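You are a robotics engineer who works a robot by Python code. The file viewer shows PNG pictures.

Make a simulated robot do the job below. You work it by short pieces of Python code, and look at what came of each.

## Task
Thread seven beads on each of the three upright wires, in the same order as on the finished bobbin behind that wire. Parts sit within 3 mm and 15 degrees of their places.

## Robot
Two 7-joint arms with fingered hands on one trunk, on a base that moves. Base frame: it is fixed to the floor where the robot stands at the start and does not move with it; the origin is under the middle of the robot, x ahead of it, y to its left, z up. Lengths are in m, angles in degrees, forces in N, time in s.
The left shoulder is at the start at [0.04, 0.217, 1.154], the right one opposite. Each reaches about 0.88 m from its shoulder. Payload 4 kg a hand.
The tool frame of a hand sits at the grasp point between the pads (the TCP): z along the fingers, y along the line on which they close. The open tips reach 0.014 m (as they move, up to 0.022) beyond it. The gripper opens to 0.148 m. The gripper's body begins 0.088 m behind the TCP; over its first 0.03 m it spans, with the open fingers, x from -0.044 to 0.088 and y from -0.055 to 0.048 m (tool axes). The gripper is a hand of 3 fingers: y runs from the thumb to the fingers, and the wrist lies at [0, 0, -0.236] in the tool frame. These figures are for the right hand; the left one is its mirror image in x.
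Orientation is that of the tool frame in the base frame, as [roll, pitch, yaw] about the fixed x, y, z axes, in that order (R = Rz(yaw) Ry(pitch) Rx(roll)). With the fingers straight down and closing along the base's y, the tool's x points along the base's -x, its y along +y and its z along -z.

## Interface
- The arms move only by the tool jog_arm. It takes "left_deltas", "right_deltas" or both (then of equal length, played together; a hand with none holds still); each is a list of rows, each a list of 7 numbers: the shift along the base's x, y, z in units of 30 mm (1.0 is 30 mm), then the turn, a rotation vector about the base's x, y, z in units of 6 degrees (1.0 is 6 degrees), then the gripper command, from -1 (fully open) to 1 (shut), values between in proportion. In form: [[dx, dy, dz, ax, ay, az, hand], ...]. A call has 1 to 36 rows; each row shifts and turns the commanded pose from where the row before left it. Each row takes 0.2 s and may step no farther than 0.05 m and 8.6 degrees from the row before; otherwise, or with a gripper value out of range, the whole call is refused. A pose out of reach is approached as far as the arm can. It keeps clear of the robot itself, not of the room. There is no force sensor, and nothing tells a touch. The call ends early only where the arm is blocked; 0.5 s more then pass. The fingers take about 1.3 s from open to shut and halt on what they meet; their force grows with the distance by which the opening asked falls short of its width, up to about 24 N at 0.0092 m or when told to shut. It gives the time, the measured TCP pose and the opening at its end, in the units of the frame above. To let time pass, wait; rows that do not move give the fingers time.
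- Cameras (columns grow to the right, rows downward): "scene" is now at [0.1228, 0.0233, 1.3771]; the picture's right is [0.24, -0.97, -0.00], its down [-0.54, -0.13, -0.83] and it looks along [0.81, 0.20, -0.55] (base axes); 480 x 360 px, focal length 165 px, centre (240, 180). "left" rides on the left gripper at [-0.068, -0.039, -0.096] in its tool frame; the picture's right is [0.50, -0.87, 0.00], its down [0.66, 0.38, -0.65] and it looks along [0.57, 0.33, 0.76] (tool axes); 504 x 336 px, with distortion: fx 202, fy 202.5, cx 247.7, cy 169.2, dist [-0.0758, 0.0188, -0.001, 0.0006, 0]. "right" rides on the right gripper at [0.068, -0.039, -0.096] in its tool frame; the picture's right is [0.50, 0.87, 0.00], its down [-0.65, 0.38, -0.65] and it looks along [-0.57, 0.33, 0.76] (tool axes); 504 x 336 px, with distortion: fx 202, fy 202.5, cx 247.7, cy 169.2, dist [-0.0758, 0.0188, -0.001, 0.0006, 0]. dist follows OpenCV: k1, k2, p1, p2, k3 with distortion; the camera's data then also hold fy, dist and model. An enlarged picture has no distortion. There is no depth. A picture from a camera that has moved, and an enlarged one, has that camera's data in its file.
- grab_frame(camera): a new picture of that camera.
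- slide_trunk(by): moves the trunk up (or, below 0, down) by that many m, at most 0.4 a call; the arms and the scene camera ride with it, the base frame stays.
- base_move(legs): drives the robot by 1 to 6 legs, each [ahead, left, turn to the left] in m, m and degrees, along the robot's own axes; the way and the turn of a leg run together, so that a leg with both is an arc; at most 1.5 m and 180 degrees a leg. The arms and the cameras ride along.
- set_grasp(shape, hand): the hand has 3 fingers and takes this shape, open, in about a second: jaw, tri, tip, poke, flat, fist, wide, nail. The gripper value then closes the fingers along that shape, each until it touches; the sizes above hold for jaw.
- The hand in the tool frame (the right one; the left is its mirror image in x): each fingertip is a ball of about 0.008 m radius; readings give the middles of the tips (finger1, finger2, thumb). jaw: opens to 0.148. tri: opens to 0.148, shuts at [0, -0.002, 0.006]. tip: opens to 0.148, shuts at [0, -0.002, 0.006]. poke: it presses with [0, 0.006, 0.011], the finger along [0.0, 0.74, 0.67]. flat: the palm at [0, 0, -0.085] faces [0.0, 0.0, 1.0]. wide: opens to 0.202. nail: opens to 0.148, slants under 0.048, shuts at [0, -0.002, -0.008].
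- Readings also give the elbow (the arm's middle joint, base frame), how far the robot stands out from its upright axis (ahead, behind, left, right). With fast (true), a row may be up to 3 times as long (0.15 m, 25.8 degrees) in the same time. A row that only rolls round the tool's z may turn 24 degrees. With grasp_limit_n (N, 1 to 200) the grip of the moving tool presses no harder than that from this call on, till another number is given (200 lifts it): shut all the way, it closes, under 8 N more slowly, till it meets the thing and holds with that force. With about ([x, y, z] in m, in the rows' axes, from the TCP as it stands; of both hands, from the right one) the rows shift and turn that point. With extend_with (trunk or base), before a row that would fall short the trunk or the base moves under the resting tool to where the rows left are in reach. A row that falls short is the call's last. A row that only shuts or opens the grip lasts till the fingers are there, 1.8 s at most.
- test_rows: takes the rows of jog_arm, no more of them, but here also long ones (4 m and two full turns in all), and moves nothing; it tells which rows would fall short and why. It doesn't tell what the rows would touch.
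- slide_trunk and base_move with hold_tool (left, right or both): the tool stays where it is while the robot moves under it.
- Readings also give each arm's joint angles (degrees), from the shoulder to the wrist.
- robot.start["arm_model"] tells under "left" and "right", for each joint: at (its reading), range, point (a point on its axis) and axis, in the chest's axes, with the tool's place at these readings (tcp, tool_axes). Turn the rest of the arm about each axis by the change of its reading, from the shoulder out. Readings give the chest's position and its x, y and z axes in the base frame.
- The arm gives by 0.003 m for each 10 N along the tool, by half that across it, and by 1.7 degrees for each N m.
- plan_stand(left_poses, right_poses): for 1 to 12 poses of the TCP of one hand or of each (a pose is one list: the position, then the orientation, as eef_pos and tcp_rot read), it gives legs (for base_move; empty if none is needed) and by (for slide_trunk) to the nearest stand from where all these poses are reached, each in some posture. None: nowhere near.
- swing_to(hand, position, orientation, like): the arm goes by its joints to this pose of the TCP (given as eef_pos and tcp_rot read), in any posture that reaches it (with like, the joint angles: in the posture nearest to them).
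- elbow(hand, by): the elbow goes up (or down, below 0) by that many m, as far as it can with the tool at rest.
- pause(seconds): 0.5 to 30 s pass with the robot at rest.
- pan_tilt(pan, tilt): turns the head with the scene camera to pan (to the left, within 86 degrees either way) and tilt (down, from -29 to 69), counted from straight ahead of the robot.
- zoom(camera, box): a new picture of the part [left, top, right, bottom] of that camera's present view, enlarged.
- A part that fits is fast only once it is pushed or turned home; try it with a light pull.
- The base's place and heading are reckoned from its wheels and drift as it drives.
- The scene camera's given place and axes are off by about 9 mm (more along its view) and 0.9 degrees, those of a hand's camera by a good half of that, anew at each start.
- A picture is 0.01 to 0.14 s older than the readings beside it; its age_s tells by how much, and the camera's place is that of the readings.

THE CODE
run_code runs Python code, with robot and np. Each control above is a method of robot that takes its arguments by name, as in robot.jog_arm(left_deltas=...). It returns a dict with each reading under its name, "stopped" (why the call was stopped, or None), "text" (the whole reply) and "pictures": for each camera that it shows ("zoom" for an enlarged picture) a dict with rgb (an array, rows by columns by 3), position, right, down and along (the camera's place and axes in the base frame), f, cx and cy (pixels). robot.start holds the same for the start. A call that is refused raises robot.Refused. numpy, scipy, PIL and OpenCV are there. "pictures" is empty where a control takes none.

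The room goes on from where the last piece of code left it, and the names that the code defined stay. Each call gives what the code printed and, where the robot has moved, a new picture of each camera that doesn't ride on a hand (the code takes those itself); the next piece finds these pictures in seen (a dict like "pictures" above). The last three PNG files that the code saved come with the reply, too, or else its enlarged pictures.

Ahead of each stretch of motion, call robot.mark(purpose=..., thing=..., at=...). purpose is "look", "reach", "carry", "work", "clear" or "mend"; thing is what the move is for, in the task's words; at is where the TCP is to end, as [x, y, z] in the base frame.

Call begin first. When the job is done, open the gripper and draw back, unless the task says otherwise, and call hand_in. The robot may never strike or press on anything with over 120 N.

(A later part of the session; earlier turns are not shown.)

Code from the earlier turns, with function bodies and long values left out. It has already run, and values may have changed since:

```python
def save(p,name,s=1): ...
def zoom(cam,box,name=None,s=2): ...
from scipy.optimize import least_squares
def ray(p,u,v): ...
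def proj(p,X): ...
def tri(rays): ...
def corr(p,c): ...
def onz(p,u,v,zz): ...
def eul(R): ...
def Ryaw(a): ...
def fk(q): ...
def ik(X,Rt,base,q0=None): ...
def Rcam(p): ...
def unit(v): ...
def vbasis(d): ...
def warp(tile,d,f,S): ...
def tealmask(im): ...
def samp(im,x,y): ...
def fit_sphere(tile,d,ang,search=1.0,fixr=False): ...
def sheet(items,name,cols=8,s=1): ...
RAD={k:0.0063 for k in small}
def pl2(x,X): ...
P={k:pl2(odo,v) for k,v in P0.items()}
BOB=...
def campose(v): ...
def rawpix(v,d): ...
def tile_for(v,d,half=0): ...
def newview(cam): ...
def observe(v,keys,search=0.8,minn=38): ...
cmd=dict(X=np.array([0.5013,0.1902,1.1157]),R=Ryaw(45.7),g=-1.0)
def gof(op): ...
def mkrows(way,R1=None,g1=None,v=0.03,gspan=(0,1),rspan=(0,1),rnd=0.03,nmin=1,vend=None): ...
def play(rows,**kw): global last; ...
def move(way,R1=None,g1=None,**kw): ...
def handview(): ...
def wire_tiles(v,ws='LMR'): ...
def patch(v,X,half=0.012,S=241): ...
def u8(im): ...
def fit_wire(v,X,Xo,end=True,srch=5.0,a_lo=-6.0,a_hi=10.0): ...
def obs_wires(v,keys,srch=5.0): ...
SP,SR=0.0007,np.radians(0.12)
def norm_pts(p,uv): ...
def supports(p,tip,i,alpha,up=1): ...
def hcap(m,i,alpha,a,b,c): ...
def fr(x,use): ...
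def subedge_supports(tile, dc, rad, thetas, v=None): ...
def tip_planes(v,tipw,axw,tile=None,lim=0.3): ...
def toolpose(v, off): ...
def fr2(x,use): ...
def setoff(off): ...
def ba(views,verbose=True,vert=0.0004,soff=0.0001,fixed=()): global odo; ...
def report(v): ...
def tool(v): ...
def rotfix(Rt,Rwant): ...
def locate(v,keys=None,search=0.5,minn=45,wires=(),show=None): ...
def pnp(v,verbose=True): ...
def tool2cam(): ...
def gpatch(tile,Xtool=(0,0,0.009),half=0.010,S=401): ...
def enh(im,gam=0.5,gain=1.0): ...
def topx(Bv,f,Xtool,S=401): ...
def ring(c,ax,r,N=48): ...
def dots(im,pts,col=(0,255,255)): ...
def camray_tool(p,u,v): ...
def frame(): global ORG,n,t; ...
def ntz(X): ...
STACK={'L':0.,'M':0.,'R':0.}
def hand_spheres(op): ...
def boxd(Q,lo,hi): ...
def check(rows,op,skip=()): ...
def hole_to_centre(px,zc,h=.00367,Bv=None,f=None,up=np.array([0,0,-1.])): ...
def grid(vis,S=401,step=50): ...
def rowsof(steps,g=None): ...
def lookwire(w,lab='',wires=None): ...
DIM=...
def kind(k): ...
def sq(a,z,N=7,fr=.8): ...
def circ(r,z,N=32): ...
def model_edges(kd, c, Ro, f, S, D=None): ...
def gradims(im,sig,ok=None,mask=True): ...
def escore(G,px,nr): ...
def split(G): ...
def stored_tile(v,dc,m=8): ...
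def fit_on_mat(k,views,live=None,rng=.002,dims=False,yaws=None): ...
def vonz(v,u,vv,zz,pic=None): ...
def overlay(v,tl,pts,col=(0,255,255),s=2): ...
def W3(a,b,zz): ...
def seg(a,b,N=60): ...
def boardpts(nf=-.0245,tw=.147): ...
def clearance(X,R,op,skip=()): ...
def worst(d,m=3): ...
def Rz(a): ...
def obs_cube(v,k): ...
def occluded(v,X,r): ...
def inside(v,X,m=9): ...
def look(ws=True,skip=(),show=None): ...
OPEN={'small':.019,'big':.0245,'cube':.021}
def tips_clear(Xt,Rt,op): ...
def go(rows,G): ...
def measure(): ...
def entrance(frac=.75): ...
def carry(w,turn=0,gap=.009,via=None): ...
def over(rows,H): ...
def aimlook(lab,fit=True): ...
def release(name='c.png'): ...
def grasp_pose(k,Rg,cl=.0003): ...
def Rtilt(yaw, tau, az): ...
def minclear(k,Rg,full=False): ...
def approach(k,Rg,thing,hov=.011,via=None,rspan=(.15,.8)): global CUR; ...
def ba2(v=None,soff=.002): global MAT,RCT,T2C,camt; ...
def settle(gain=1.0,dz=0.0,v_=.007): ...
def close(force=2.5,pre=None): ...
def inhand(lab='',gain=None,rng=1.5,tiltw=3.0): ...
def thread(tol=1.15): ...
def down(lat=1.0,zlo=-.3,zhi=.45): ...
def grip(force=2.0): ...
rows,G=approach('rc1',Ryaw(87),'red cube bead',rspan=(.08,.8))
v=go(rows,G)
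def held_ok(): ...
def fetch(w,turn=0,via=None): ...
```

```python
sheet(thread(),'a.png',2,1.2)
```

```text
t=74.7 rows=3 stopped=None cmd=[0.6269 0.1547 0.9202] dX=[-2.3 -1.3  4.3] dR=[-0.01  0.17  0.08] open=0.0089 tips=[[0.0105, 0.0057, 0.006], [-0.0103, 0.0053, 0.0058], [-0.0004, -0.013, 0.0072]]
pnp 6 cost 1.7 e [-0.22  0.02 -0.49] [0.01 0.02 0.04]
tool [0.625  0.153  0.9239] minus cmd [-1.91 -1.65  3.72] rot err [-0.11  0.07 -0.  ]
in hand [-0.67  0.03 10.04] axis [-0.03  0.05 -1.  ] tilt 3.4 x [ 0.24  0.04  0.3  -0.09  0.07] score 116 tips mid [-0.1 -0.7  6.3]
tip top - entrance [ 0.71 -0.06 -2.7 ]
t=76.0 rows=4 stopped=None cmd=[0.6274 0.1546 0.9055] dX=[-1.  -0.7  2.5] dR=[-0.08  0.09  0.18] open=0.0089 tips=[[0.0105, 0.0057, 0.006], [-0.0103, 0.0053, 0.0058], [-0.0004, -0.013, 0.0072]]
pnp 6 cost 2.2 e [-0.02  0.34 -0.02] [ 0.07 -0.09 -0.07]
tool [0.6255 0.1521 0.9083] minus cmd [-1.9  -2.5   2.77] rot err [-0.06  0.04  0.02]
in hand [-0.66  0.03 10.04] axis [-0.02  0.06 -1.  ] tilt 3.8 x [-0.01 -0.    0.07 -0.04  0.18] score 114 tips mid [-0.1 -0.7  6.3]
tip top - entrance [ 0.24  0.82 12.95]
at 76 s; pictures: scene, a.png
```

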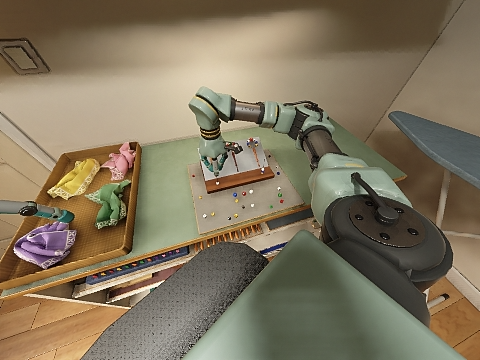

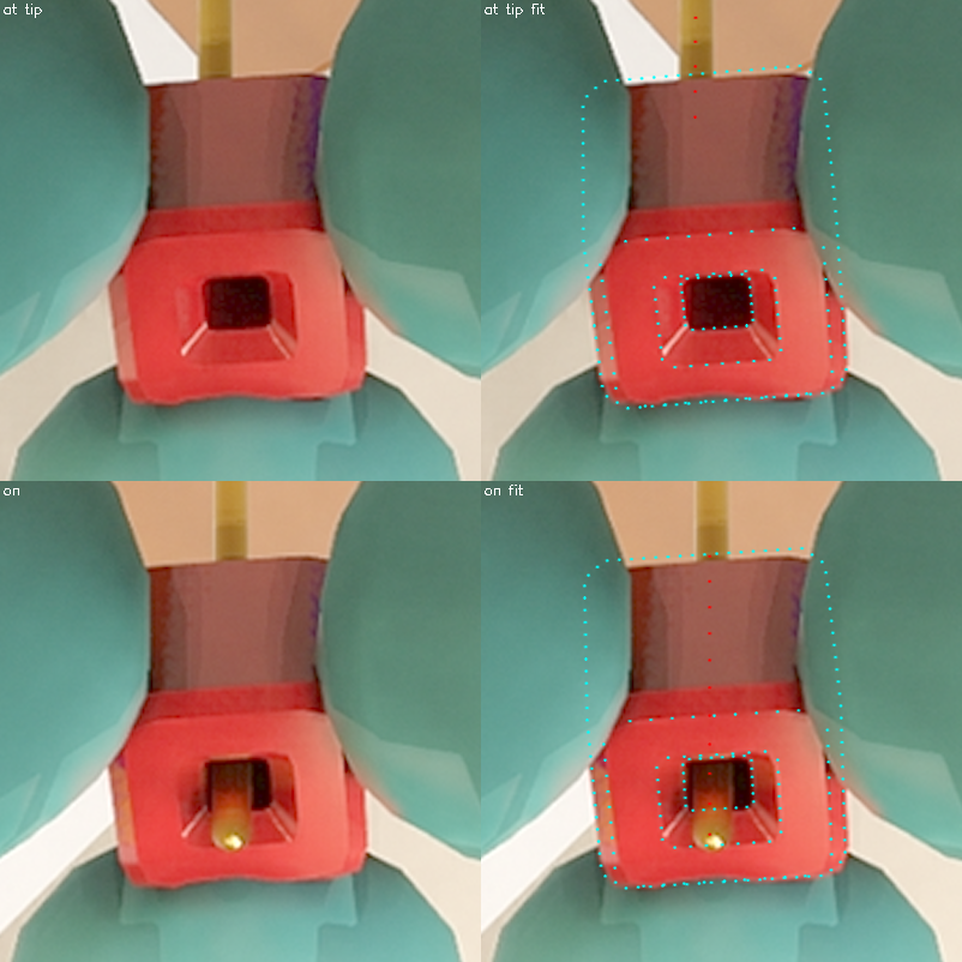

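```python
def best_yaw(k,ys): 
    c=[minclear(k,Ryaw(a))*1e3 for a in ys];print(k,dict(zip(ys,np.round(c,1).tolist())));return ys[int(np.argmax(c))]
def nextbead(k,yaw,thing,w,turn=0,minc=2.5,hov=None,rspan=(.1,.8)):
    Rg=Ryaw(yaw);rows,G=approach(k,Rg,thing,hov=hov or (.014 if kind(k)=='big' else .011),rspan=rspan)
    if min(check(rows,OPEN[kind(k)],[k]).values())*1e3<minc: print('PATH TIGHT');return
    tr=robot.test_rows(right_deltas=rows)['text']
    if not tr.startswith('every row'): print(tr);return
    go(rows,G)
    if np.hypot(*CUR['d'][:2])>.004: print('FAR OFF');sheet(CUR['vis'],'a.png',1,1.5);return
    fetch(w,turn)
release()
y=best_yaw('y2',[40,45,50]);nextbead('y2',y,'yellow round bead','L')
```

```text
t=77.2 rows=1 stopped=None cmd=[0.6274 0.1546 0.9055] dX=[-1.2 -0.6  2.4] dR=[-0.08  0.09  0.18] open=0.0211 tips=[[0.0172, 0.0097, 0.007], [-0.0167, 0.0097, 0.0058], [-0.0003, -0.0195, 0.0057]]
y2 {40: 4.9, 45: 6.5, 50: 6.0}
path [('wireL', 8.6), ('B', 10.1), ('R', 11.4)] end [('B', 6.5), ('R', 6.8), ('k1', 7.4)] rows 9 max turn 0.0
t=79.6 rows=9 stopped=None cmd=[0.5598 0.0702 0.8226] dX=[-1.7 -1.5  2.4] dR=[-0.08  0.12 -0.1 ] open=0.0179 tips=[[0.0149, 0.0093, 0.0066], [-0.0153, 0.0096, 0.006], [-0.0004, -0.0173, 0.0055]]
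pnp 7 cost 2.6 e [-0.43 -0.27  0.48] [ 0.03 -0.01 -0.  ]
tool [0.5576 0.0679 0.8262] minus cmd [-2.23 -2.28  3.68] rot err [-0.08  0.04 -0.14]
y2 shift [0.   0.19] yaw 0 [] score 163 1
to go [  0.83   0.97 -11.68] tips over mat [11.99 11.97 11.96]
t=80.5 rows=3 stopped=None cmd=[0.5605 0.071  0.8112] dX=[-1.7 -1.7  3. ] dR=[-0.16  0.25  0.16] open=0.0179 tips=[[0.0147, 0.0083, 0.0059], [-0.0153, 0.0096, 0.006], [-0.0004, -0.0173, 0.0055]]
pnp 8 cost 4.0 e [ 0.43 -0.66  0.04] [-0.05  0.   -0.04]
tool [0.558  0.069  0.8152] minus cmd [-2.52 -1.93  3.99] rot err [-0.09  0.15  0.12]
y2 shift [0.   0.04] yaw 0 [] score 168 1
to go [ 0.42 -0.17 -0.62] tips over mat [0.95 0.91 0.89]
[('B', 7.2), ('R', 7.5)]
t=81.6 rows=2 stopped=None cmd=[0.5607 0.0709 0.8105] dX=[-2.  -0.7  4.1] dR=[-0.23  0.32  0.16] open=0.0063 tips=[[0.0088, 0.0049, 0.0062], [-0.0103, 0.0063, 0.0056], [0.0, -0.0116, 0.0063]]
pnp 7 cost 5.7 e [-0.62 -0.66 -0.52] [-0.06  0.    0.08]
tool [0.5587 0.0689 0.815 ] minus cmd [-2.03 -2.03  4.5 ] rot err [-0.09  0.28  0.14]
before [-0.25 -0.32  9.99]
in hand [-0.54 -0.6   9.99] axis [-0.    0.02 -1.  ] tilt 1.1 x [ 0.39 -0.1   0.1   0.05  0.03] score 106 tips mid [-0.5 -0.1  6. ]
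path [('B', 5.7), ('R', 9.6), ('k1', 10.4)]
t=84.1 rows=10 stopped=None cmd=[0.6268 0.1548 0.9267] dX=[-1.3 -1.3  3.9] dR=[-0.23  0.32  0.06] open=0.0068 tips=[[0.0088, 0.0049, 0.0062], [-0.0103, 0.0063, 0.0056], [0.0, -0.0116, 0.0063]]
pnp 6 cost 5.5 e [-1.05  0.07  0.01] [ 0.08  0.09 -0.01]
tool [0.6257 0.1525 0.9308] minus cmd [-1.16 -2.36  4.15] rot err [-0.15  0.34  0.12]
in hand [-0.44 -0.61 10.33] axis [-0.03  0.01 -1.  ] tilt 1.6 x [-0.04  0.34 -0.08  0.15  0.14] score 107 tips mid [-0.5 -0.1  6. ]
tip top - entrance [-0.02  0.97 -9.8 ]
at 84 s; pictures: scene, c.png, a.png
```

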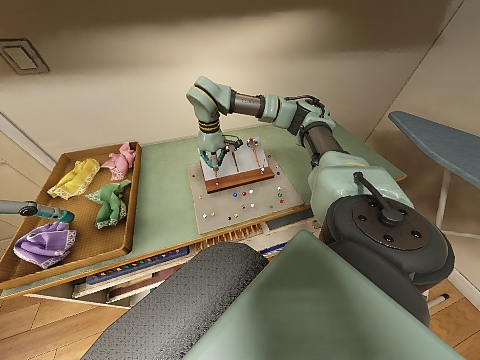

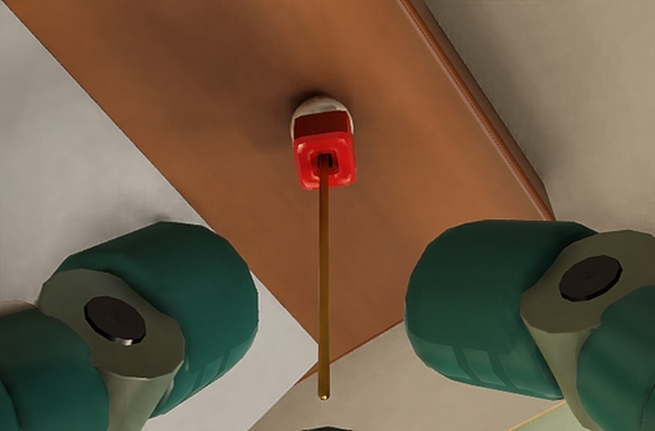

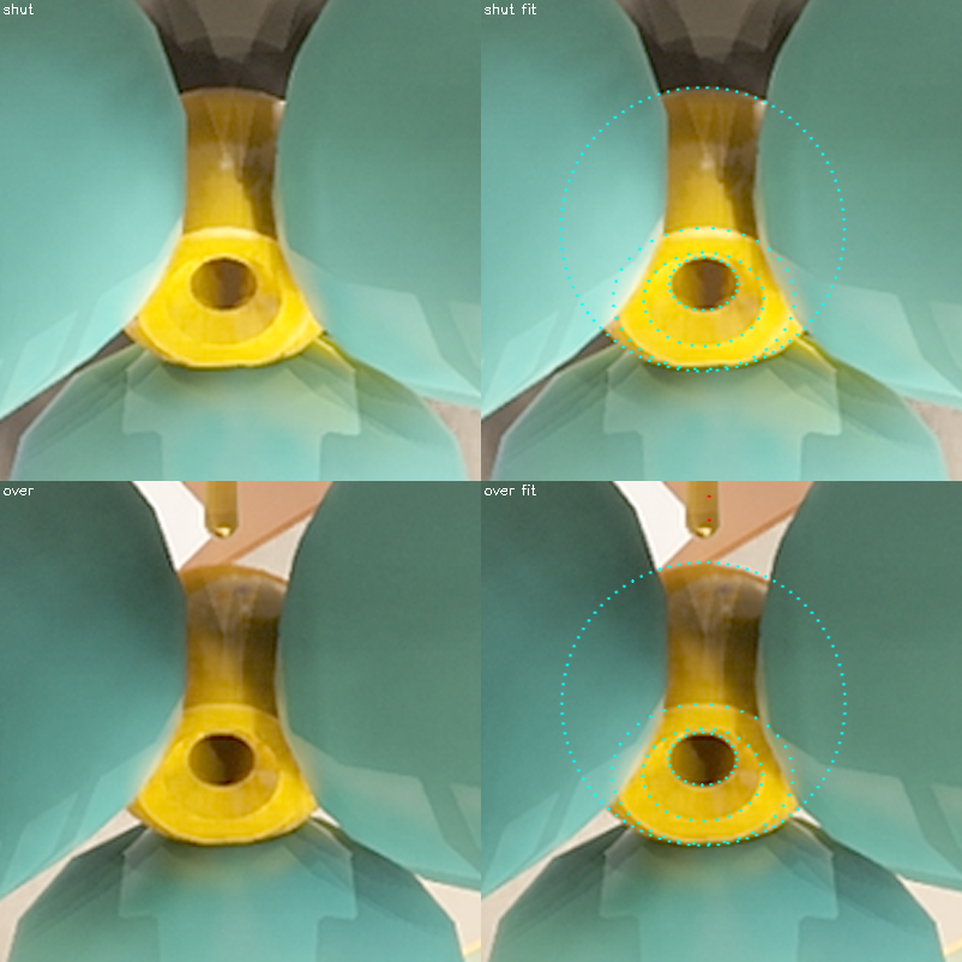

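```python
def pnp(v,verbose=True):
    ob=[(k,o['d'],(0.0001 if k not in BOB else 0.00015)*(70/o['n'])**1.5) for k,o in v['ob'].items()]+[(k,o['d'],0.0001 if k[:3]=='tip' else .00025) for k,o in v['wires'].items() if o['end']]
    if not ob: return
    X=np.array([P[o[0]] for o in ob]);Bs=np.array([vbasis(o[1]) for o in ob]);sg=np.array([o[2] for o in ob])
    def f(e):
        v['e']=e*1e-3;p,R=campose(v);d=np.einsum('oji,oj->oi',Bs,(X-p)@R)
        r=d[:,:2]/np.hypot(sg,d[:,2]*.25/1200)[:,None];r=r/(1+(r**2).sum(1)/9)[:,None]**.25
        ln=[unit(np.cross(R@dd,P['tip'+w]-P['base'+w]))@(P['tip'+w]-p)/.00008 for w,dd in v.get('lines',[])]
        return np.r_[r.ravel(),ln,e*1e-3/np.r_[[SP]*3,[SR]*3]]
    s=least_squares(f,v['e']*1e3);v['e']=s.x*1e-3
    if verbose: print('pnp',len(ob),'cost',round(2*s.cost,1),'e',s.x[:3].round(2),np.degrees(v['e'][3:]).round(2))
def aimlook(lab,fit=True):
    w=CUR['w'];v=look(skip=['tip'+w]);CUR['v']=v
    zz=min(P['tip'+w][2]-.006,v['Xt'][2]-.034)
    if zz>.8201+STACK[w]+.008:
        X=P['tip'+w]+(P['base'+w]-P['tip'+w])*(P['tip'+w][2]-zz)/.085;o=fit_wire(v,X,P['base'+w],False,1.5,-2,2.5)
        if o and o['n']>25 and 1.3<o['w']<1.65:
            p,R=campose(v);e=unit(np.cross(R@o['d'],P['tip'+w]-P['base'+w]))@(P['tip'+w]-p)*1e3;print(' wire line off',round(e,2))
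            if abs(e)<.8: v['lines']=[(w,o['d'])];pnp(v,False);v['Xt'],v['Rt']=tool(v)
    it=inhand(lab,rng=.75) if fit else None
    Xt,Rt=v['Xt'],v['Rt'];d=P['tip'+w]+[0,0,.00075]-(Xt+Rt@entrance());CUR['d']=d;print('tip top - entrance',(d*1e3).round(2))
    Bv,f=CUR['patch'];dots(it[1][1],topx(Bv,f,(P['tip'+w]-np.linspace(0,.02,11)[:,None]*[0,0,1]-Xt)@Rt),(255,0,0));return it
aimlook('again');sheet(thread(),'a.png',2,1.2)
```

```text
pnp 6 cost 5.5 e [-1.05  0.07 -0.  ] [ 0.08  0.09 -0.01]
tool [0.6257 0.1525 0.9308] minus cmd [-1.16 -2.36  4.14] rot err [-0.15  0.34  0.12]
 wire line off -0.24
in hand [-0.44 -0.59 10.33] axis [-0.03  0.   -1.  ] tilt 1.6 x [-0.02 -0.   -0.04  0.   -0.03] score 106 tips mid [-0.5 -0.1  6. ]
tip top - entrance [ 0.24  0.91 -9.76]
t=85.1 rows=3 stopped=None cmd=[0.627  0.1555 0.9183] dX=[-1.2 -1.9  3.3] dR=[-0.16  0.25  0.16] open=0.0058 tips=[[0.0101, 0.0048, 0.0052], [-0.0103, 0.0046, 0.0059], [0.0, -0.0116, 0.0063]]
pnp 6 cost 6.7 e [-1.07 -0.76  0.05] [-0.    0.12 -0.07]
tool [0.626  0.1533 0.9217] minus cmd [-1.02 -2.14  3.42] rot err [-0.04  0.24  0.15]
 wire line off -0.13
in hand [-0.29 -0.79 10.33] axis [ 0.02  0.02 -1.  ] tilt 1.8 x [ 0.1   0.23  0.14 -0.33  0.02] score 104 tips mid [-0.1 -0.7  5.8]
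tip top - entrance [-0.42  0.21 -0.7 ]
t=86.4 rows=4 stopped=None cmd=[0.6267 0.1556 0.9067] dX=[-1.  -0.8  3.6] dR=[-0.15  0.25  0.06] open=0.0058 tips=[[0.0093, 0.0047, 0.0063], [-0.0103, 0.0046, 0.0059], [0.0, -0.0116, 0.0063]]
pnp 5 cost 1.6 e [-0.22 -0.53 -0.02] [-0.01  0.   -0.03]
tool [0.6256 0.1539 0.9113] minus cmd [-1.13 -1.69  4.68] rot err [-0.06  0.18  0.09]
 wire line off 0.03
in hand [-0.24 -0.72 10.33] axis [-0.03 -0.01 -1.  ] tilt 1.8 x [-0.08  0.01 -0.24  0.33  0.22] score 102 tips mid [-0.3 -0.8  6.2]
tip top - entrance [ 0.08 -0.3   9.65]
at 86 s; pictures: scene, a.png
```

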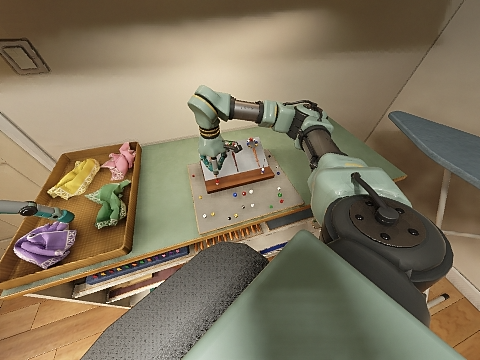

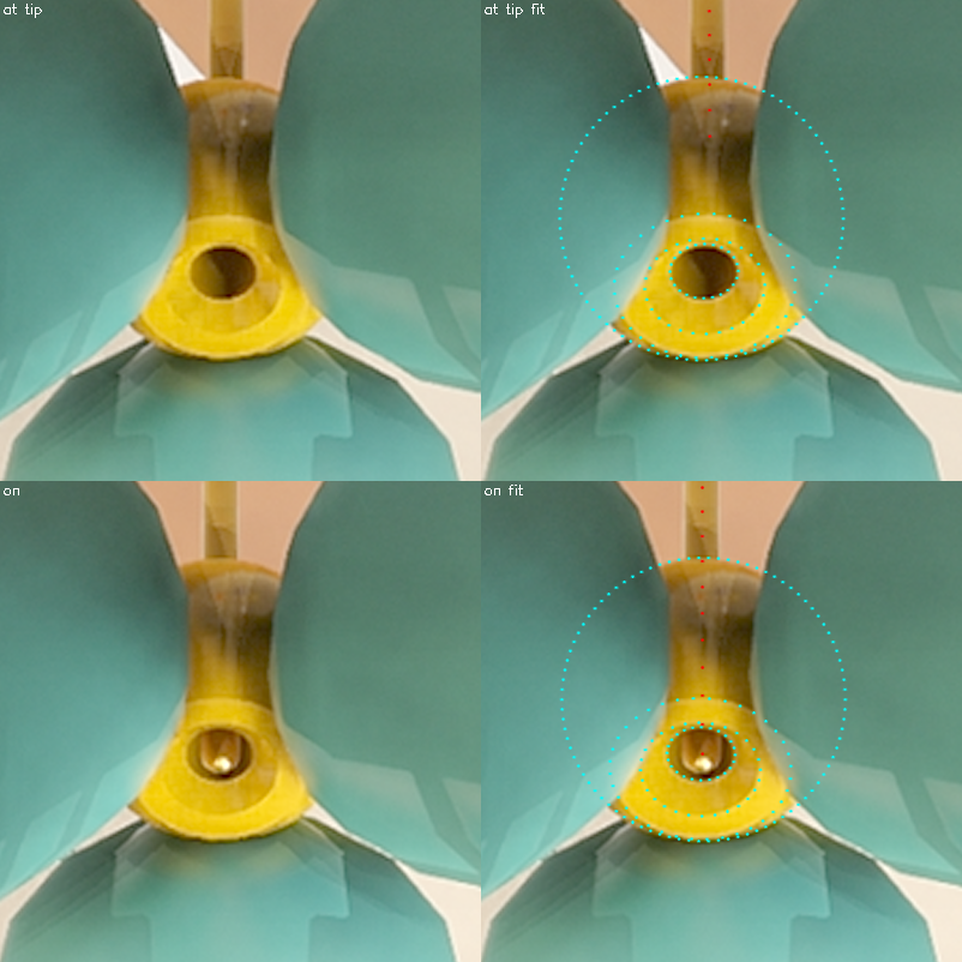

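```python
BIAS=np.array([-.0016,-.0018,.0033])
release()
y=best_yaw('B',[55,60,65,70]);nextbead('B',y,'big blue bead','L')
```

```text
t=87.5 rows=1 stopped=None cmd=[0.6267 0.1556 0.9067] dX=[-1.1 -0.4  3.3] dR=[-0.16  0.25  0.16] open=0.0201 tips=[[0.0161, 0.0104, 0.0071], [-0.0171, 0.0097, 0.0065], [0.0003, -0.0198, 0.0057]]
B {55: 7.3, 60: 9.1, 65: 11.0, 70: 9.7}
path [('wireL', 10.3), ('R', 15.5), ('block', 15.8)] end [('R', 11.0), ('block', 11.4), ('wireM', 19.1)] rows 9 max turn 4.6
t=89.9 rows=9 stopped=None cmd=[0.587  0.0799 0.8253] dX=[-0.5  0.   2.9] dR=[-0.04  0.07 -0.1 ] open=0.0219 tips=[[0.0161, 0.0104, 0.0071], [-0.018, 0.0103, 0.0055], [0.0, -0.0198, 0.006]]
 dropped {'Lw2': np.float64(0.7)}
pnp 8 cost 7.0 e [-0.42 -0.53 -0.58] [-0.05  0.02 -0.04]
tool [0.5861 0.0785 0.8288] minus cmd [-0.89 -1.38  3.58] rot err [ 0.01  0.12 -0.09]
B shift [0.08 0.  ] yaw 0 [] score 154 1
to go [ -0.63  -0.42 -14.28] tips over mat [14.6  14.61 14.52]
t=90.9 rows=3 stopped=None cmd=[0.5865 0.0795 0.8113] dX=[-1.1 -0.   3.7] dR=[0.14 0.39 0.21] open=0.0219 tips=[[0.0161, 0.0104, 0.0071], [-0.018, 0.0103, 0.0055], [0.0, -0.0198, 0.006]]
 dropped {'Lw2': np.float64(1.1)}
pnp 7 cost 5.1 e [-0.43 -0.26  0.12] [-0.06  0.09 -0.  ]
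tool [0.5856 0.0782 0.8155] minus cmd [-0.87 -1.32  4.17] rot err [0.1  0.3  0.18]
B shift [ 0.04 -0.1 ] yaw 0 [] score 160 1
to go [-0.07 -0.22 -0.89] tips over mat [1.22 1.23 1.12]
[('block', 11.3), ('R', 11.4)]
t=92.1 rows=2 stopped=None cmd=[0.5864 0.0794 0.8103] dX=[-1.2 -2.1  3.9] dR=[0.05 0.43 0.21] open=0.0121 tips=[[0.0119, 0.0066, 0.0059], [-0.0132, 0.0069, 0.0056], [-0.0001, -0.014, 0.0053]]
 dropped {'Lw2': np.float64(1.0)}
pnp 7 cost 3.3 e [ 0.21 -0.14  0.03] [-0.03  0.07 -0.07]
tool [0.5856 0.0775 0.8148] minus cmd [-0.85 -1.94  4.54] rot err [0.01 0.35 0.16]
before [-0.85 -0.26  7.27]
in hand [-0.61  1.28  7.27] axis [ 0. -0. -1.] tilt 0.3 x [-1.44 -0.58 -0.05 -0.01  0.02] score 104 tips mid [-0.5 -0.2  5.6]
path [('R', 11.4), ('wireL', 13.6), ('block', 16.1)]
t=94.7 rows=10 stopped=None cmd=[0.6288 0.1539 0.9262] dX=[-3.9 -1.3  3.6] dR=[-0.12  0.07  0.11] open=0.0121 tips=[[0.0119, 0.0066, 0.0059], [-0.0132, 0.0069, 0.0056], [-0.0001, -0.014, 0.0053]]
 dropped {'Lw2': np.float64(1.9)}
pnp 5 cost 3.5 e [-0.55  0.11 -0.41] [0.03 0.1  0.01]
tool [0.6262 0.1513 0.9295] minus cmd [-2.56 -2.57  3.26] rot err [0.02 0.09 0.21]
 wire line off -0.09
in hand [-0.58  1.34  7.23] axis [-0.01 -0.   -1.  ] tilt 0.3 x [-0.07 -0.04  0.01  0.06  0.08] score 100 tips mid [-0.5 -0.2  5.6]
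tip top - entrance [ 1.13  0.85 -8.99]
at 95 s; pictures: scene, c.png, a.png
```

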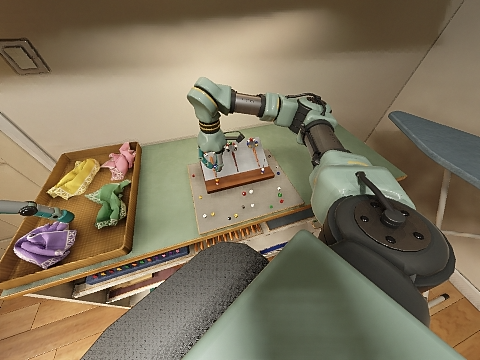

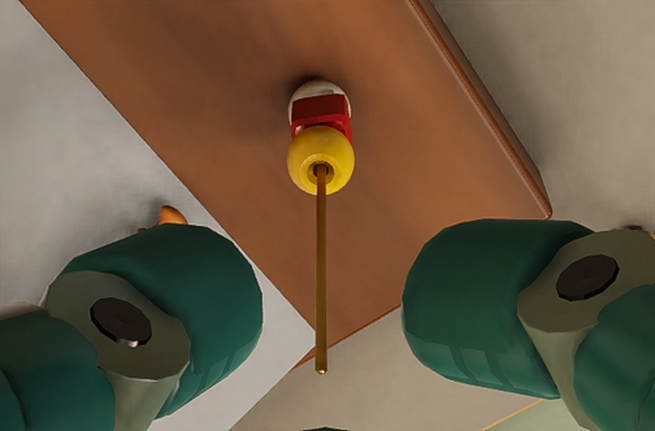

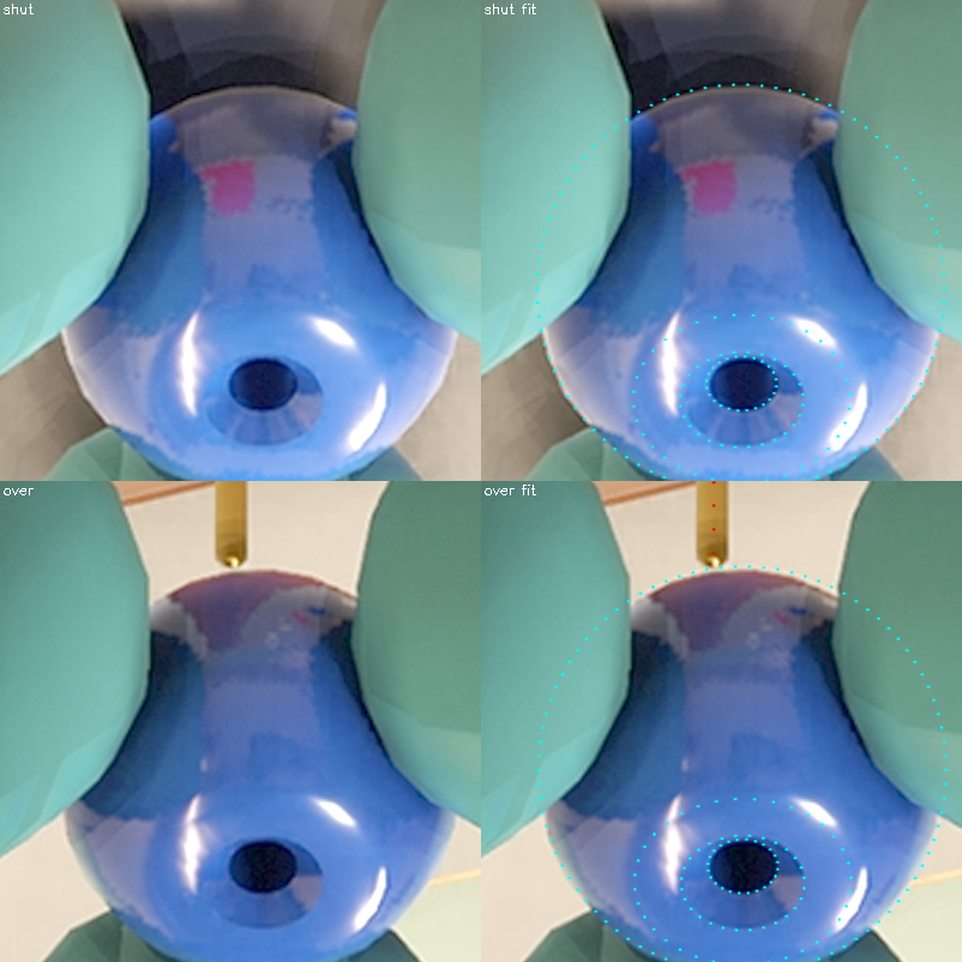

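```python
def thread(tol=1.15):
    w=CUR['w'];h=DIM[kind(CUR['k'])]['h']
    robot.mark(purpose='work',thing='thread '+CUR['thing']+' on the '+dict(L='left',M='middle',R='right')[w]+' wire',at=[float(x) for x in CUR['v']['Xt']+CUR['d']-[0,0,2*h+.001]])
    it=[]
    for rep in range(4):
        d=CUR['d']
        if d[2]>-.003 and np.hypot(*d[:2])<tol*1e-3: break
        if rep==3: print('NOT CENTRED');CUR['on']=False;return it
        move([cmd['X']+np.r_[d[:2]*(.7 if rep==0 else .9),min(0,d[2]+.0014)]],v=.005);it=aimlook('at tip')
    d=CUR['d'];dz=d[2]-2*h-.0015;z0=max(dz,min(-.0005,d[2]-.0003));N=3 if h<.006 else 4
    play(rowsof([np.r_[d[:2]*.6,z0]]+[[0,0,(dz-z0)/N]]*N));CUR['on']=True
    return it+aimlook('on')
del RAD['Lw2']
sheet(thread(),'a.png',2,1.2)
```

```text
t=96.0 rows=3 stopped=None cmd=[0.6296 0.1545 0.9186] dX=[-3.3 -1.3  2.9] dR=[-0.12  0.07  0.11] open=0.0124 tips=[[0.0119, 0.0066, 0.0059], [-0.0132, 0.0075, 0.0062], [-0.0001, -0.014, 0.0053]]
pnp 6 cost 4.9 e [-0.3  -0.27  0.46] [ 0.05  0.16 -0.07]
tool [0.6274 0.1517 0.9224] minus cmd [-2.17 -2.85  3.72] rot err [0.02 0.07 0.21]
 wire line off 0.01
in hand [-0.73  1.61  7.23] axis [-0.03  0.   -1.  ] tilt 1.6 x [-0.15 -0.26  0.04  0.14  0.09] score 101 tips mid [-0.5  0.   5.8]
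tip top - entrance [ 0.05  0.38 -1.87]
t=97.3 rows=5 stopped=None cmd=[0.6296 0.1547 0.9007] dX=[-1.  -1.5  3. ] dR=[-0.12  0.07  0.11] open=0.0125 tips=[[0.0119, 0.0066, 0.0059], [-0.0132, 0.0075, 0.0062], [-0.0001, -0.014, 0.0053]]
pnp 6 cost 2.8 e [ 0.08 -0.29 -0.08] [ 0.06  0.05 -0.01]
tool [0.6283 0.1527 0.9046] minus cmd [-1.26 -2.07  3.91] rot err [-0.09  0.11  0.2 ]
 wire line off -0.14
in hand [-0.46  1.94  7.23] axis [-0.02  0.   -1.  ] tilt 1.1 x [-0.43  0.07 -0.02 -0.05  0.06] score 102 tips mid [-0.5  0.   5.8]
tip top - entrance [-0.32 -0.5  15.94]
at 97 s; pictures: scene, a.png
```

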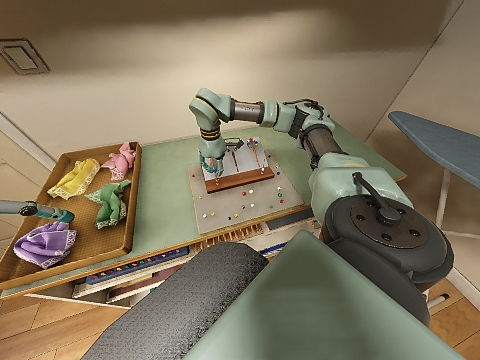

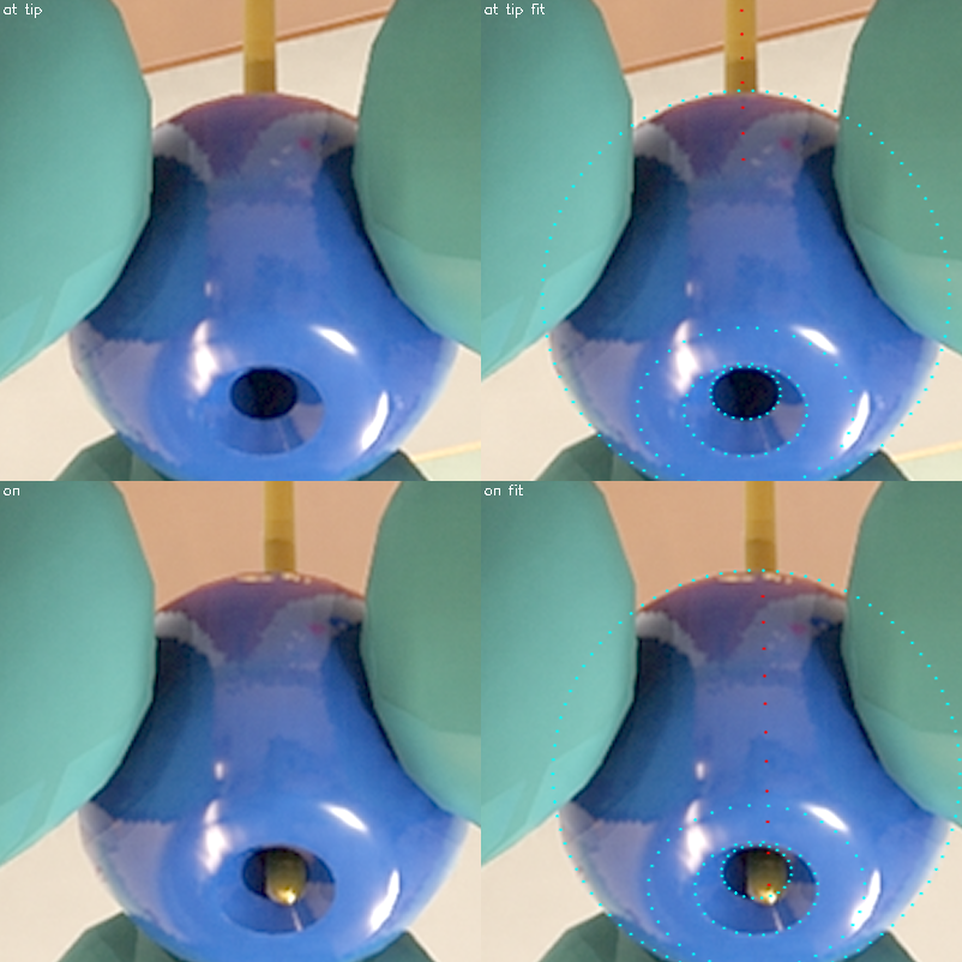

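```python
release()
y=best_yaw('y1',[75,80,85,90]);print(worst(minclear('y1',Ryaw(y),True)))
if minclear('y1',Ryaw(y))>.004: nextbead('y1',y,'yellow round bead','L')
```

```text
t=98.5 rows=1 stopped=None cmd=[0.6296 0.1547 0.9007] dX=[-0.8 -1.2  2.6] dR=[-0.12  0.07  0.11] open=0.0262 tips=[[0.0176, 0.0113, 0.0063], [-0.0185, 0.0104, 0.0067], [0.0003, -0.0209, 0.0056]]
y1 {75: 3.7, 80: 5.4, 85: 7.3, 90: 5.4}
[('block', 7.3), ('wireL', 11.4), ('card', 27.8)]
path [('wireL', 7.5), ('block', 9.6), ('card', 34.2)] end [('block', 7.3), ('wireL', 11.4), ('card', 27.8)] rows 9 max turn 4.6
t=100.8 rows=9 stopped=None cmd=[0.567  0.2153 0.8223] dX=[-3.1 -1.3  4. ] dR=[ 0.03  0.07 -0.3 ] open=0.0184 tips=[[0.0148, 0.0088, 0.0065], [-0.0148, 0.009, 0.006], [0.0, -0.0177, 0.0064]]
pnp 4 cost 1.8 e [-0.14 -0.29  0.11] [ 0.01 -0.04  0.03]
tool [0.5643 0.2136 0.8263] minus cmd [-2.74 -1.65  4.05] rot err [ 0.02  0.14 -0.11]
y1 shift [-0.    0.14] yaw 0 [] score 166 1
to go [  1.14  -0.01 -11.75] tips over mat [12.05 12.1  12.  ]
t=103.0 rows=3 stopped=None cmd=[0.568  0.2153 0.8108] dX=[-0.1 -0.1  4.3] dR=[0.14 0.33 0.19] open=0.0198 tips=[[0.0148, 0.0088, 0.0065], [-0.0148, 0.009, 0.006], [0.0001, -0.0165, 0.0051]]
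pnp 3 cost 4.7 e [-0.33 -0.97  0.46] [-0.08  0.1   0.03]
tool [0.5677 0.2134 0.8148] minus cmd [-0.29 -1.88  4.  ] rot err [0.14 0.33 0.17]
y1 shift [-0.01 -0.05] yaw 0 [] score 169 1
to go [-2.29  0.18 -0.25] tips over mat [0.55 0.61 0.49]
[('block', 6.5), ('wireL', 9.3)]
t=103.9 rows=1 stopped=None cmd=[0.566  0.2154 0.8106] dX=[ 0.1 -1.   4.7] dR=[0.14 0.33 0.09] open=0.0197 tips=[[0.0163, 0.0086, 0.0059], [-0.0148, 0.009, 0.006], [0.0003, -0.0175, 0.0061]]
pnp 3 cost 1.3 e [ 0.61 -0.2   0.23] [-0.02  0.   -0.  ]
tool [0.5661 0.2141 0.8148] minus cmd [ 0.1  -1.36  4.27] rot err [0.07 0.24 0.13]
y1 shift [-0.04 -0.02] yaw 0 [] score 167 1
to go [-0.77 -0.52 -0.27] tips over mat [0.58 0.6  0.54]
[('block', 7.7), ('wireL', 10.3)]
t=105.1 rows=2 stopped=None cmd=[0.5657 0.2152 0.8102] dX=[-0.5 -1.   4.9] dR=[0.15 0.43 0.09] open=0.0058 tips=[[0.0102, 0.0053, 0.0066], [-0.0092, 0.0051, 0.0064], [-0.0001, -0.0119, 0.0059]]
pnp 3 cost 2.2 e [ 0.44 -0.28  0.2 ] [-0.01 -0.01 -0.01]
tool [0.5654 0.2137 0.8151] minus cmd [-0.27 -1.45  4.93] rot err [0.15 0.3  0.12]
before [-0.2  -0.52 10.15]
in hand [-0.22 -0.59 10.15] axis [-0.03  0.03 -1.  ] tilt 2.7 x [ 0.07  0.02  0.2   0.21 -0.23] score 109 tips mid [ 0.3 -0.5  6.3]
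path [('block', 9.3), ('wireL', 12.7), ('card', 30.1)]
t=107.6 rows=10 stopped=None cmd=[0.6271 0.155  0.9265] dX=[-1.9 -1.4  2.2] dR=[0.15 0.43 0.19] open=0.006 tips=[[0.0102, 0.0053, 0.0066], [-0.0092, 0.0051, 0.0064], [-0.0001, -0.0119, 0.0059]]
pnp 7 cost 5.8 e [-0.78  0.01 -0.06] [-0.    0.12 -0.  ]
tool [0.6257 0.1528 0.9281] minus cmd [-1.42 -2.22  1.6 ] rot err [0.13 0.38 0.13]
 wire line off -0.18
in hand [-0.21 -0.75 10.5 ] axis [-0.02  0.06 -1.  ] tilt 3.9 x [ 0.13  0.35  0.2  -0.05  0.17] score 106 tips mid [ 0.3 -0.5  6.3]
tip top - entrance [-0.23  0.49 -6.95]
at 108 s; pictures: scene, c.png, a.png
```

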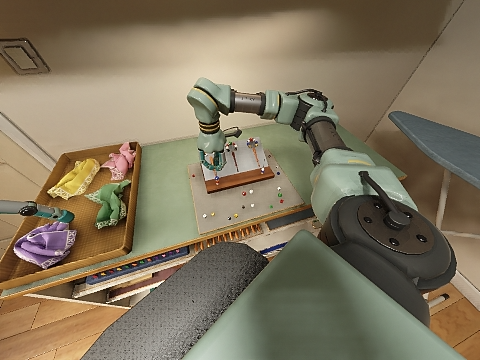

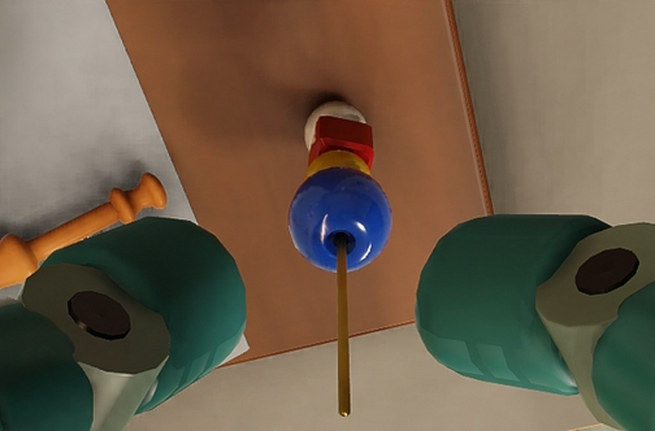

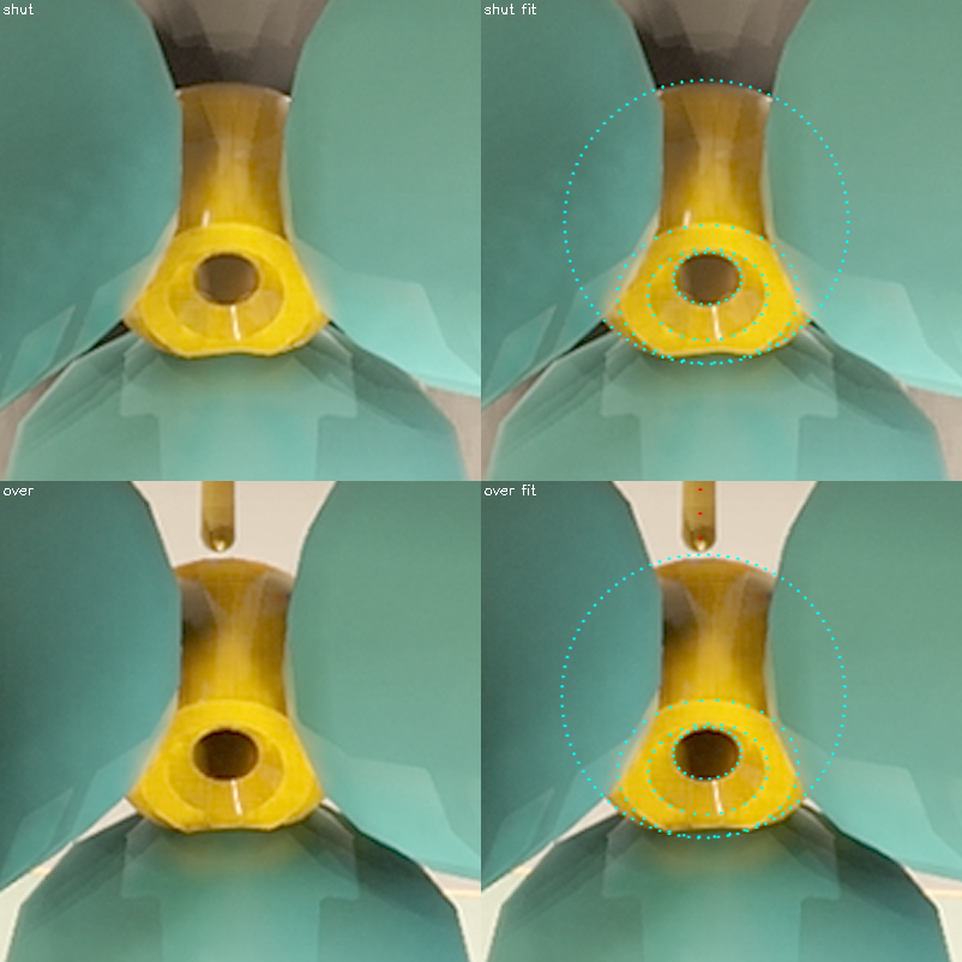

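```python
sheet(thread(),'a.png',2,1.0)
```

```text
t=108.4 rows=2 stopped=None cmd=[0.627  0.1553 0.921 ] dX=[-1.7 -1.9  0.9] dR=[0.15 0.43 0.09] open=0.0062 tips=[[0.0102, 0.0053, 0.0066], [-0.0092, 0.0051, 0.0064], [-0.0001, -0.0119, 0.0059]]
pnp 7 cost 13.1 e [-0.87  0.27 -1.64] [-0.02  0.15 -0.09]
tool [0.626  0.1524 0.9232] minus cmd [-0.94 -2.91  2.28] rot err [0.07 0.37 0.13]
 wire line off -0.22
in hand [-0.03 -0.65 10.5 ] axis [-0.01 -0.   -1.  ] tilt 0.5 x [-0.17  0.11 -0.43 -0.11 -0.04] score 108 tips mid [ 0.3 -0.5  6.3]
tip top - entrance [-0.19  0.98 -2.08]
t=109.6 rows=4 stopped=None cmd=[0.6269 0.1559 0.9079] dX=[-0.7 -1.2  2.1] dR=[0.15 0.43 0.09] open=0.0065 tips=[[0.0102, 0.0053, 0.0066], [-0.0094, 0.0054, 0.0065], [-0.0001, -0.0119, 0.0059]]
pnp 7 cost 3.5 e [ 0.22 -0.14  0.11] [-0.03 -0.    0.  ]
tool [0.6264 0.1534 0.9115] minus cmd [-0.41 -2.54  3.53] rot err [0.11 0.43 0.13]
 wire line off -0.23
in hand [-0.19 -0.7  10.5 ] axis [-0.07  0.03 -1.  ] tilt 4.4 x [ 0.12 -0.11  0.22  0.41 -0.01] score 107 tips mid [ 0.2 -0.4  6.3]
tip top - entrance [-0.73  0.09  9.69]
at 110 s; pictures: scene, a.png
```

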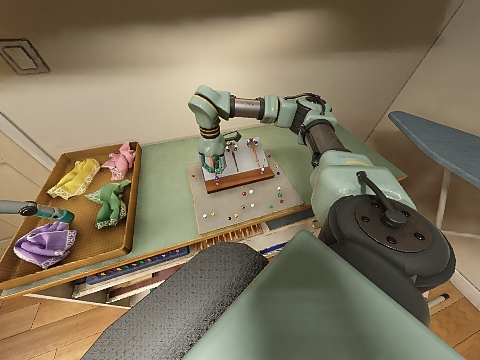

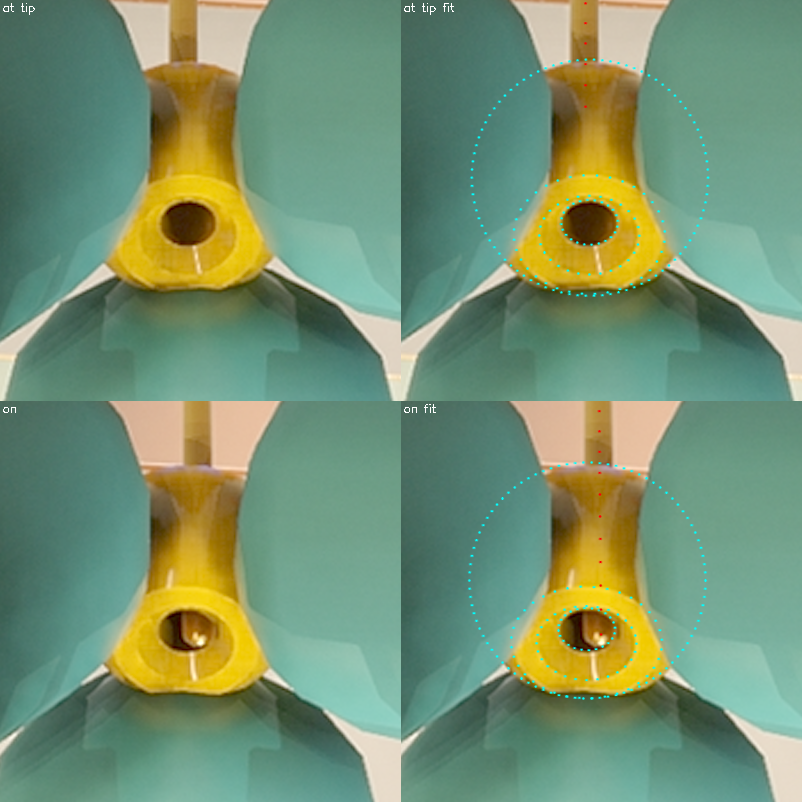

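```python
release()
y=best_yaw('R',[75,80,85,90]);print(worst(minclear('R',Ryaw(y),True)))
if minclear('R',Ryaw(y))>.004: nextbead('R',y,'big red bead','R',turn=35-y)
```

```text
t=110.8 rows=1 stopped=None cmd=[0.6269 0.1559 0.9079] dX=[-0.7 -2.5  3.6] dR=[0.14 0.33 0.19] open=0.021 tips=[[0.0174, 0.0101, 0.006], [-0.0169, 0.0085, 0.0059], [0.0, -0.0193, 0.0058]]
R {75: 7.1, 80: 8.9, 85: 8.4, 90: 6.5}
[('W', 8.9), ('block', 12.0), ('wireM', 16.1)]
path [('wireL', 10.5), ('W', 13.7), ('block', 17.2)] end [('W', 8.9), ('block', 12.0), ('wireM', 16.1)] rows 10 max turn 1.1
t=113.9 rows=10 stopped=None cmd=[0.5956 0.0434 0.8253] dX=[-1.1 -2.6  2.4] dR=[-0.28  0.01  0.2 ] open=0.0225 tips=[[0.0174, 0.0101, 0.006], [-0.0173, 0.0097, 0.0066], [-0.0003, -0.0206, 0.0062]]
pnp 7 cost 3.5 e [ 0.49 -0.09 -0.01] [-0.03  0.05 -0.01]
tool [0.5953 0.0404 0.8278] minus cmd [-0.37 -2.99  2.58] rot err [-0.28  0.02  0.05]
R shift [ 0.11 -0.1 ] yaw 0 [] score 157 1
to go [ -1.12   1.1  -13.28] tips over mat [13.64 13.52 13.58]
t=115.0 rows=3 stopped=None cmd=[0.5947 0.0444 0.8123] dX=[-1.6 -0.8  3. ] dR=[-0.08 -0.02 -0.15] open=0.0225 tips=[[0.0174, 0.0101, 0.006], [-0.0173, 0.0097, 0.0066], [-0.0003, -0.0206, 0.0062]]
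pnp 6 cost 4.3 e [-0.46 -0.11  0.34] [-0.01  0.    0.02]
tool [0.5945 0.0436 0.8153] minus cmd [-0.14 -0.75  3.05] rot err [ 0.06  0.18 -0.01]
R shift [-0.07  0.01] yaw 0 [] score 156 1
to go [-0.46 -2.07 -0.77] tips over mat [1.01 1.2  0.99]
[('W', 10.9), ('block', 11.1)]
t=115.8 rows=1 stopped=None cmd=[0.5943 0.0426 0.8115] dX=[0.  0.1 2.9] dR=[-0.08 -0.02 -0.15] open=0.0241 tips=[[0.0174, 0.0101, 0.006], [-0.0186, 0.0096, 0.0057], [-0.0003, -0.0206, 0.0062]]
pnp 6 cost 7.1 e [-0.4  -0.91 -0.19] [ 0.01  0.04 -0.02]
tool [0.594  0.042  0.8145] minus cmd [-0.3  -0.64  2.99] rot err [ 0.09  0.12 -0.  ]
R shift [0.01 0.09] yaw 0 [] score 157 1
to go [ 0.09 -0.33  0.05] tips over mat [0.17 0.38 0.19]
[('W', 9.2), ('block', 11.9)]
t=116.7 rows=1 stopped=None cmd=[0.5943 0.0426 0.8115] dX=[ 0.1 -0.4  3.4] dR=[-0.1  -0.11 -0.05] open=0.0107 tips=[[0.0121, 0.0069, 0.0059], [-0.0142, 0.0078, 0.0056], [-0.0005, -0.0135, 0.0068]]
pnp 4 cost 3.5 e [-0.32 -0.29 -0.52] [-0.08  0.12  0.04]
tool [0.5941 0.0414 0.8152] minus cmd [-0.17 -1.21  3.66] rot err [ 0.04  0.04 -0.02]
before [-0.59 -0.43  7.62]
in hand [-1.43  1.78  7.62] axis [ 0.    0.01 -1.  ] tilt 0.7 x [-1.48 -1.86  0.07 -0.05 -0.01] score 106 tips mid [-0.9  0.4  6.1]
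path [('W', 7.4), ('wireR', 13.5), ('wireM', 17.2)]
t=120.2 rows=15 stopped=None cmd=[ 0.7016 -0.0327  0.9268] dX=[-1.2 -1.6  2.4] dR=[ 0.1   0.16 -0.05] open=0.013 tips=[[0.0121, 0.0069, 0.0059], [-0.0141, 0.0076, 0.0048], [-0.0005, -0.0135, 0.0068]]
pnp 12 cost 7.9 e [-0.34  1.41  0.14] [-0.01 -0.02  0.01]
tool [ 0.7011 -0.0337  0.9296] minus cmd [-0.54 -1.    2.87] rot err [ 0.11  0.11 -0.05]
 wire line off -0.03
in hand [-1.59  1.64  7.36] axis [ 0.03 -0.02 -1.  ] tilt 2.0 x [ 0.21 -0.25 -0.18 -0.19  0.1 ] score 99 tips mid [-0.8  0.3  5.8]
tip top - entrance [-1.32 -1.07 -8.85]
at 120 s; pictures: scene, c.png, a.png
```

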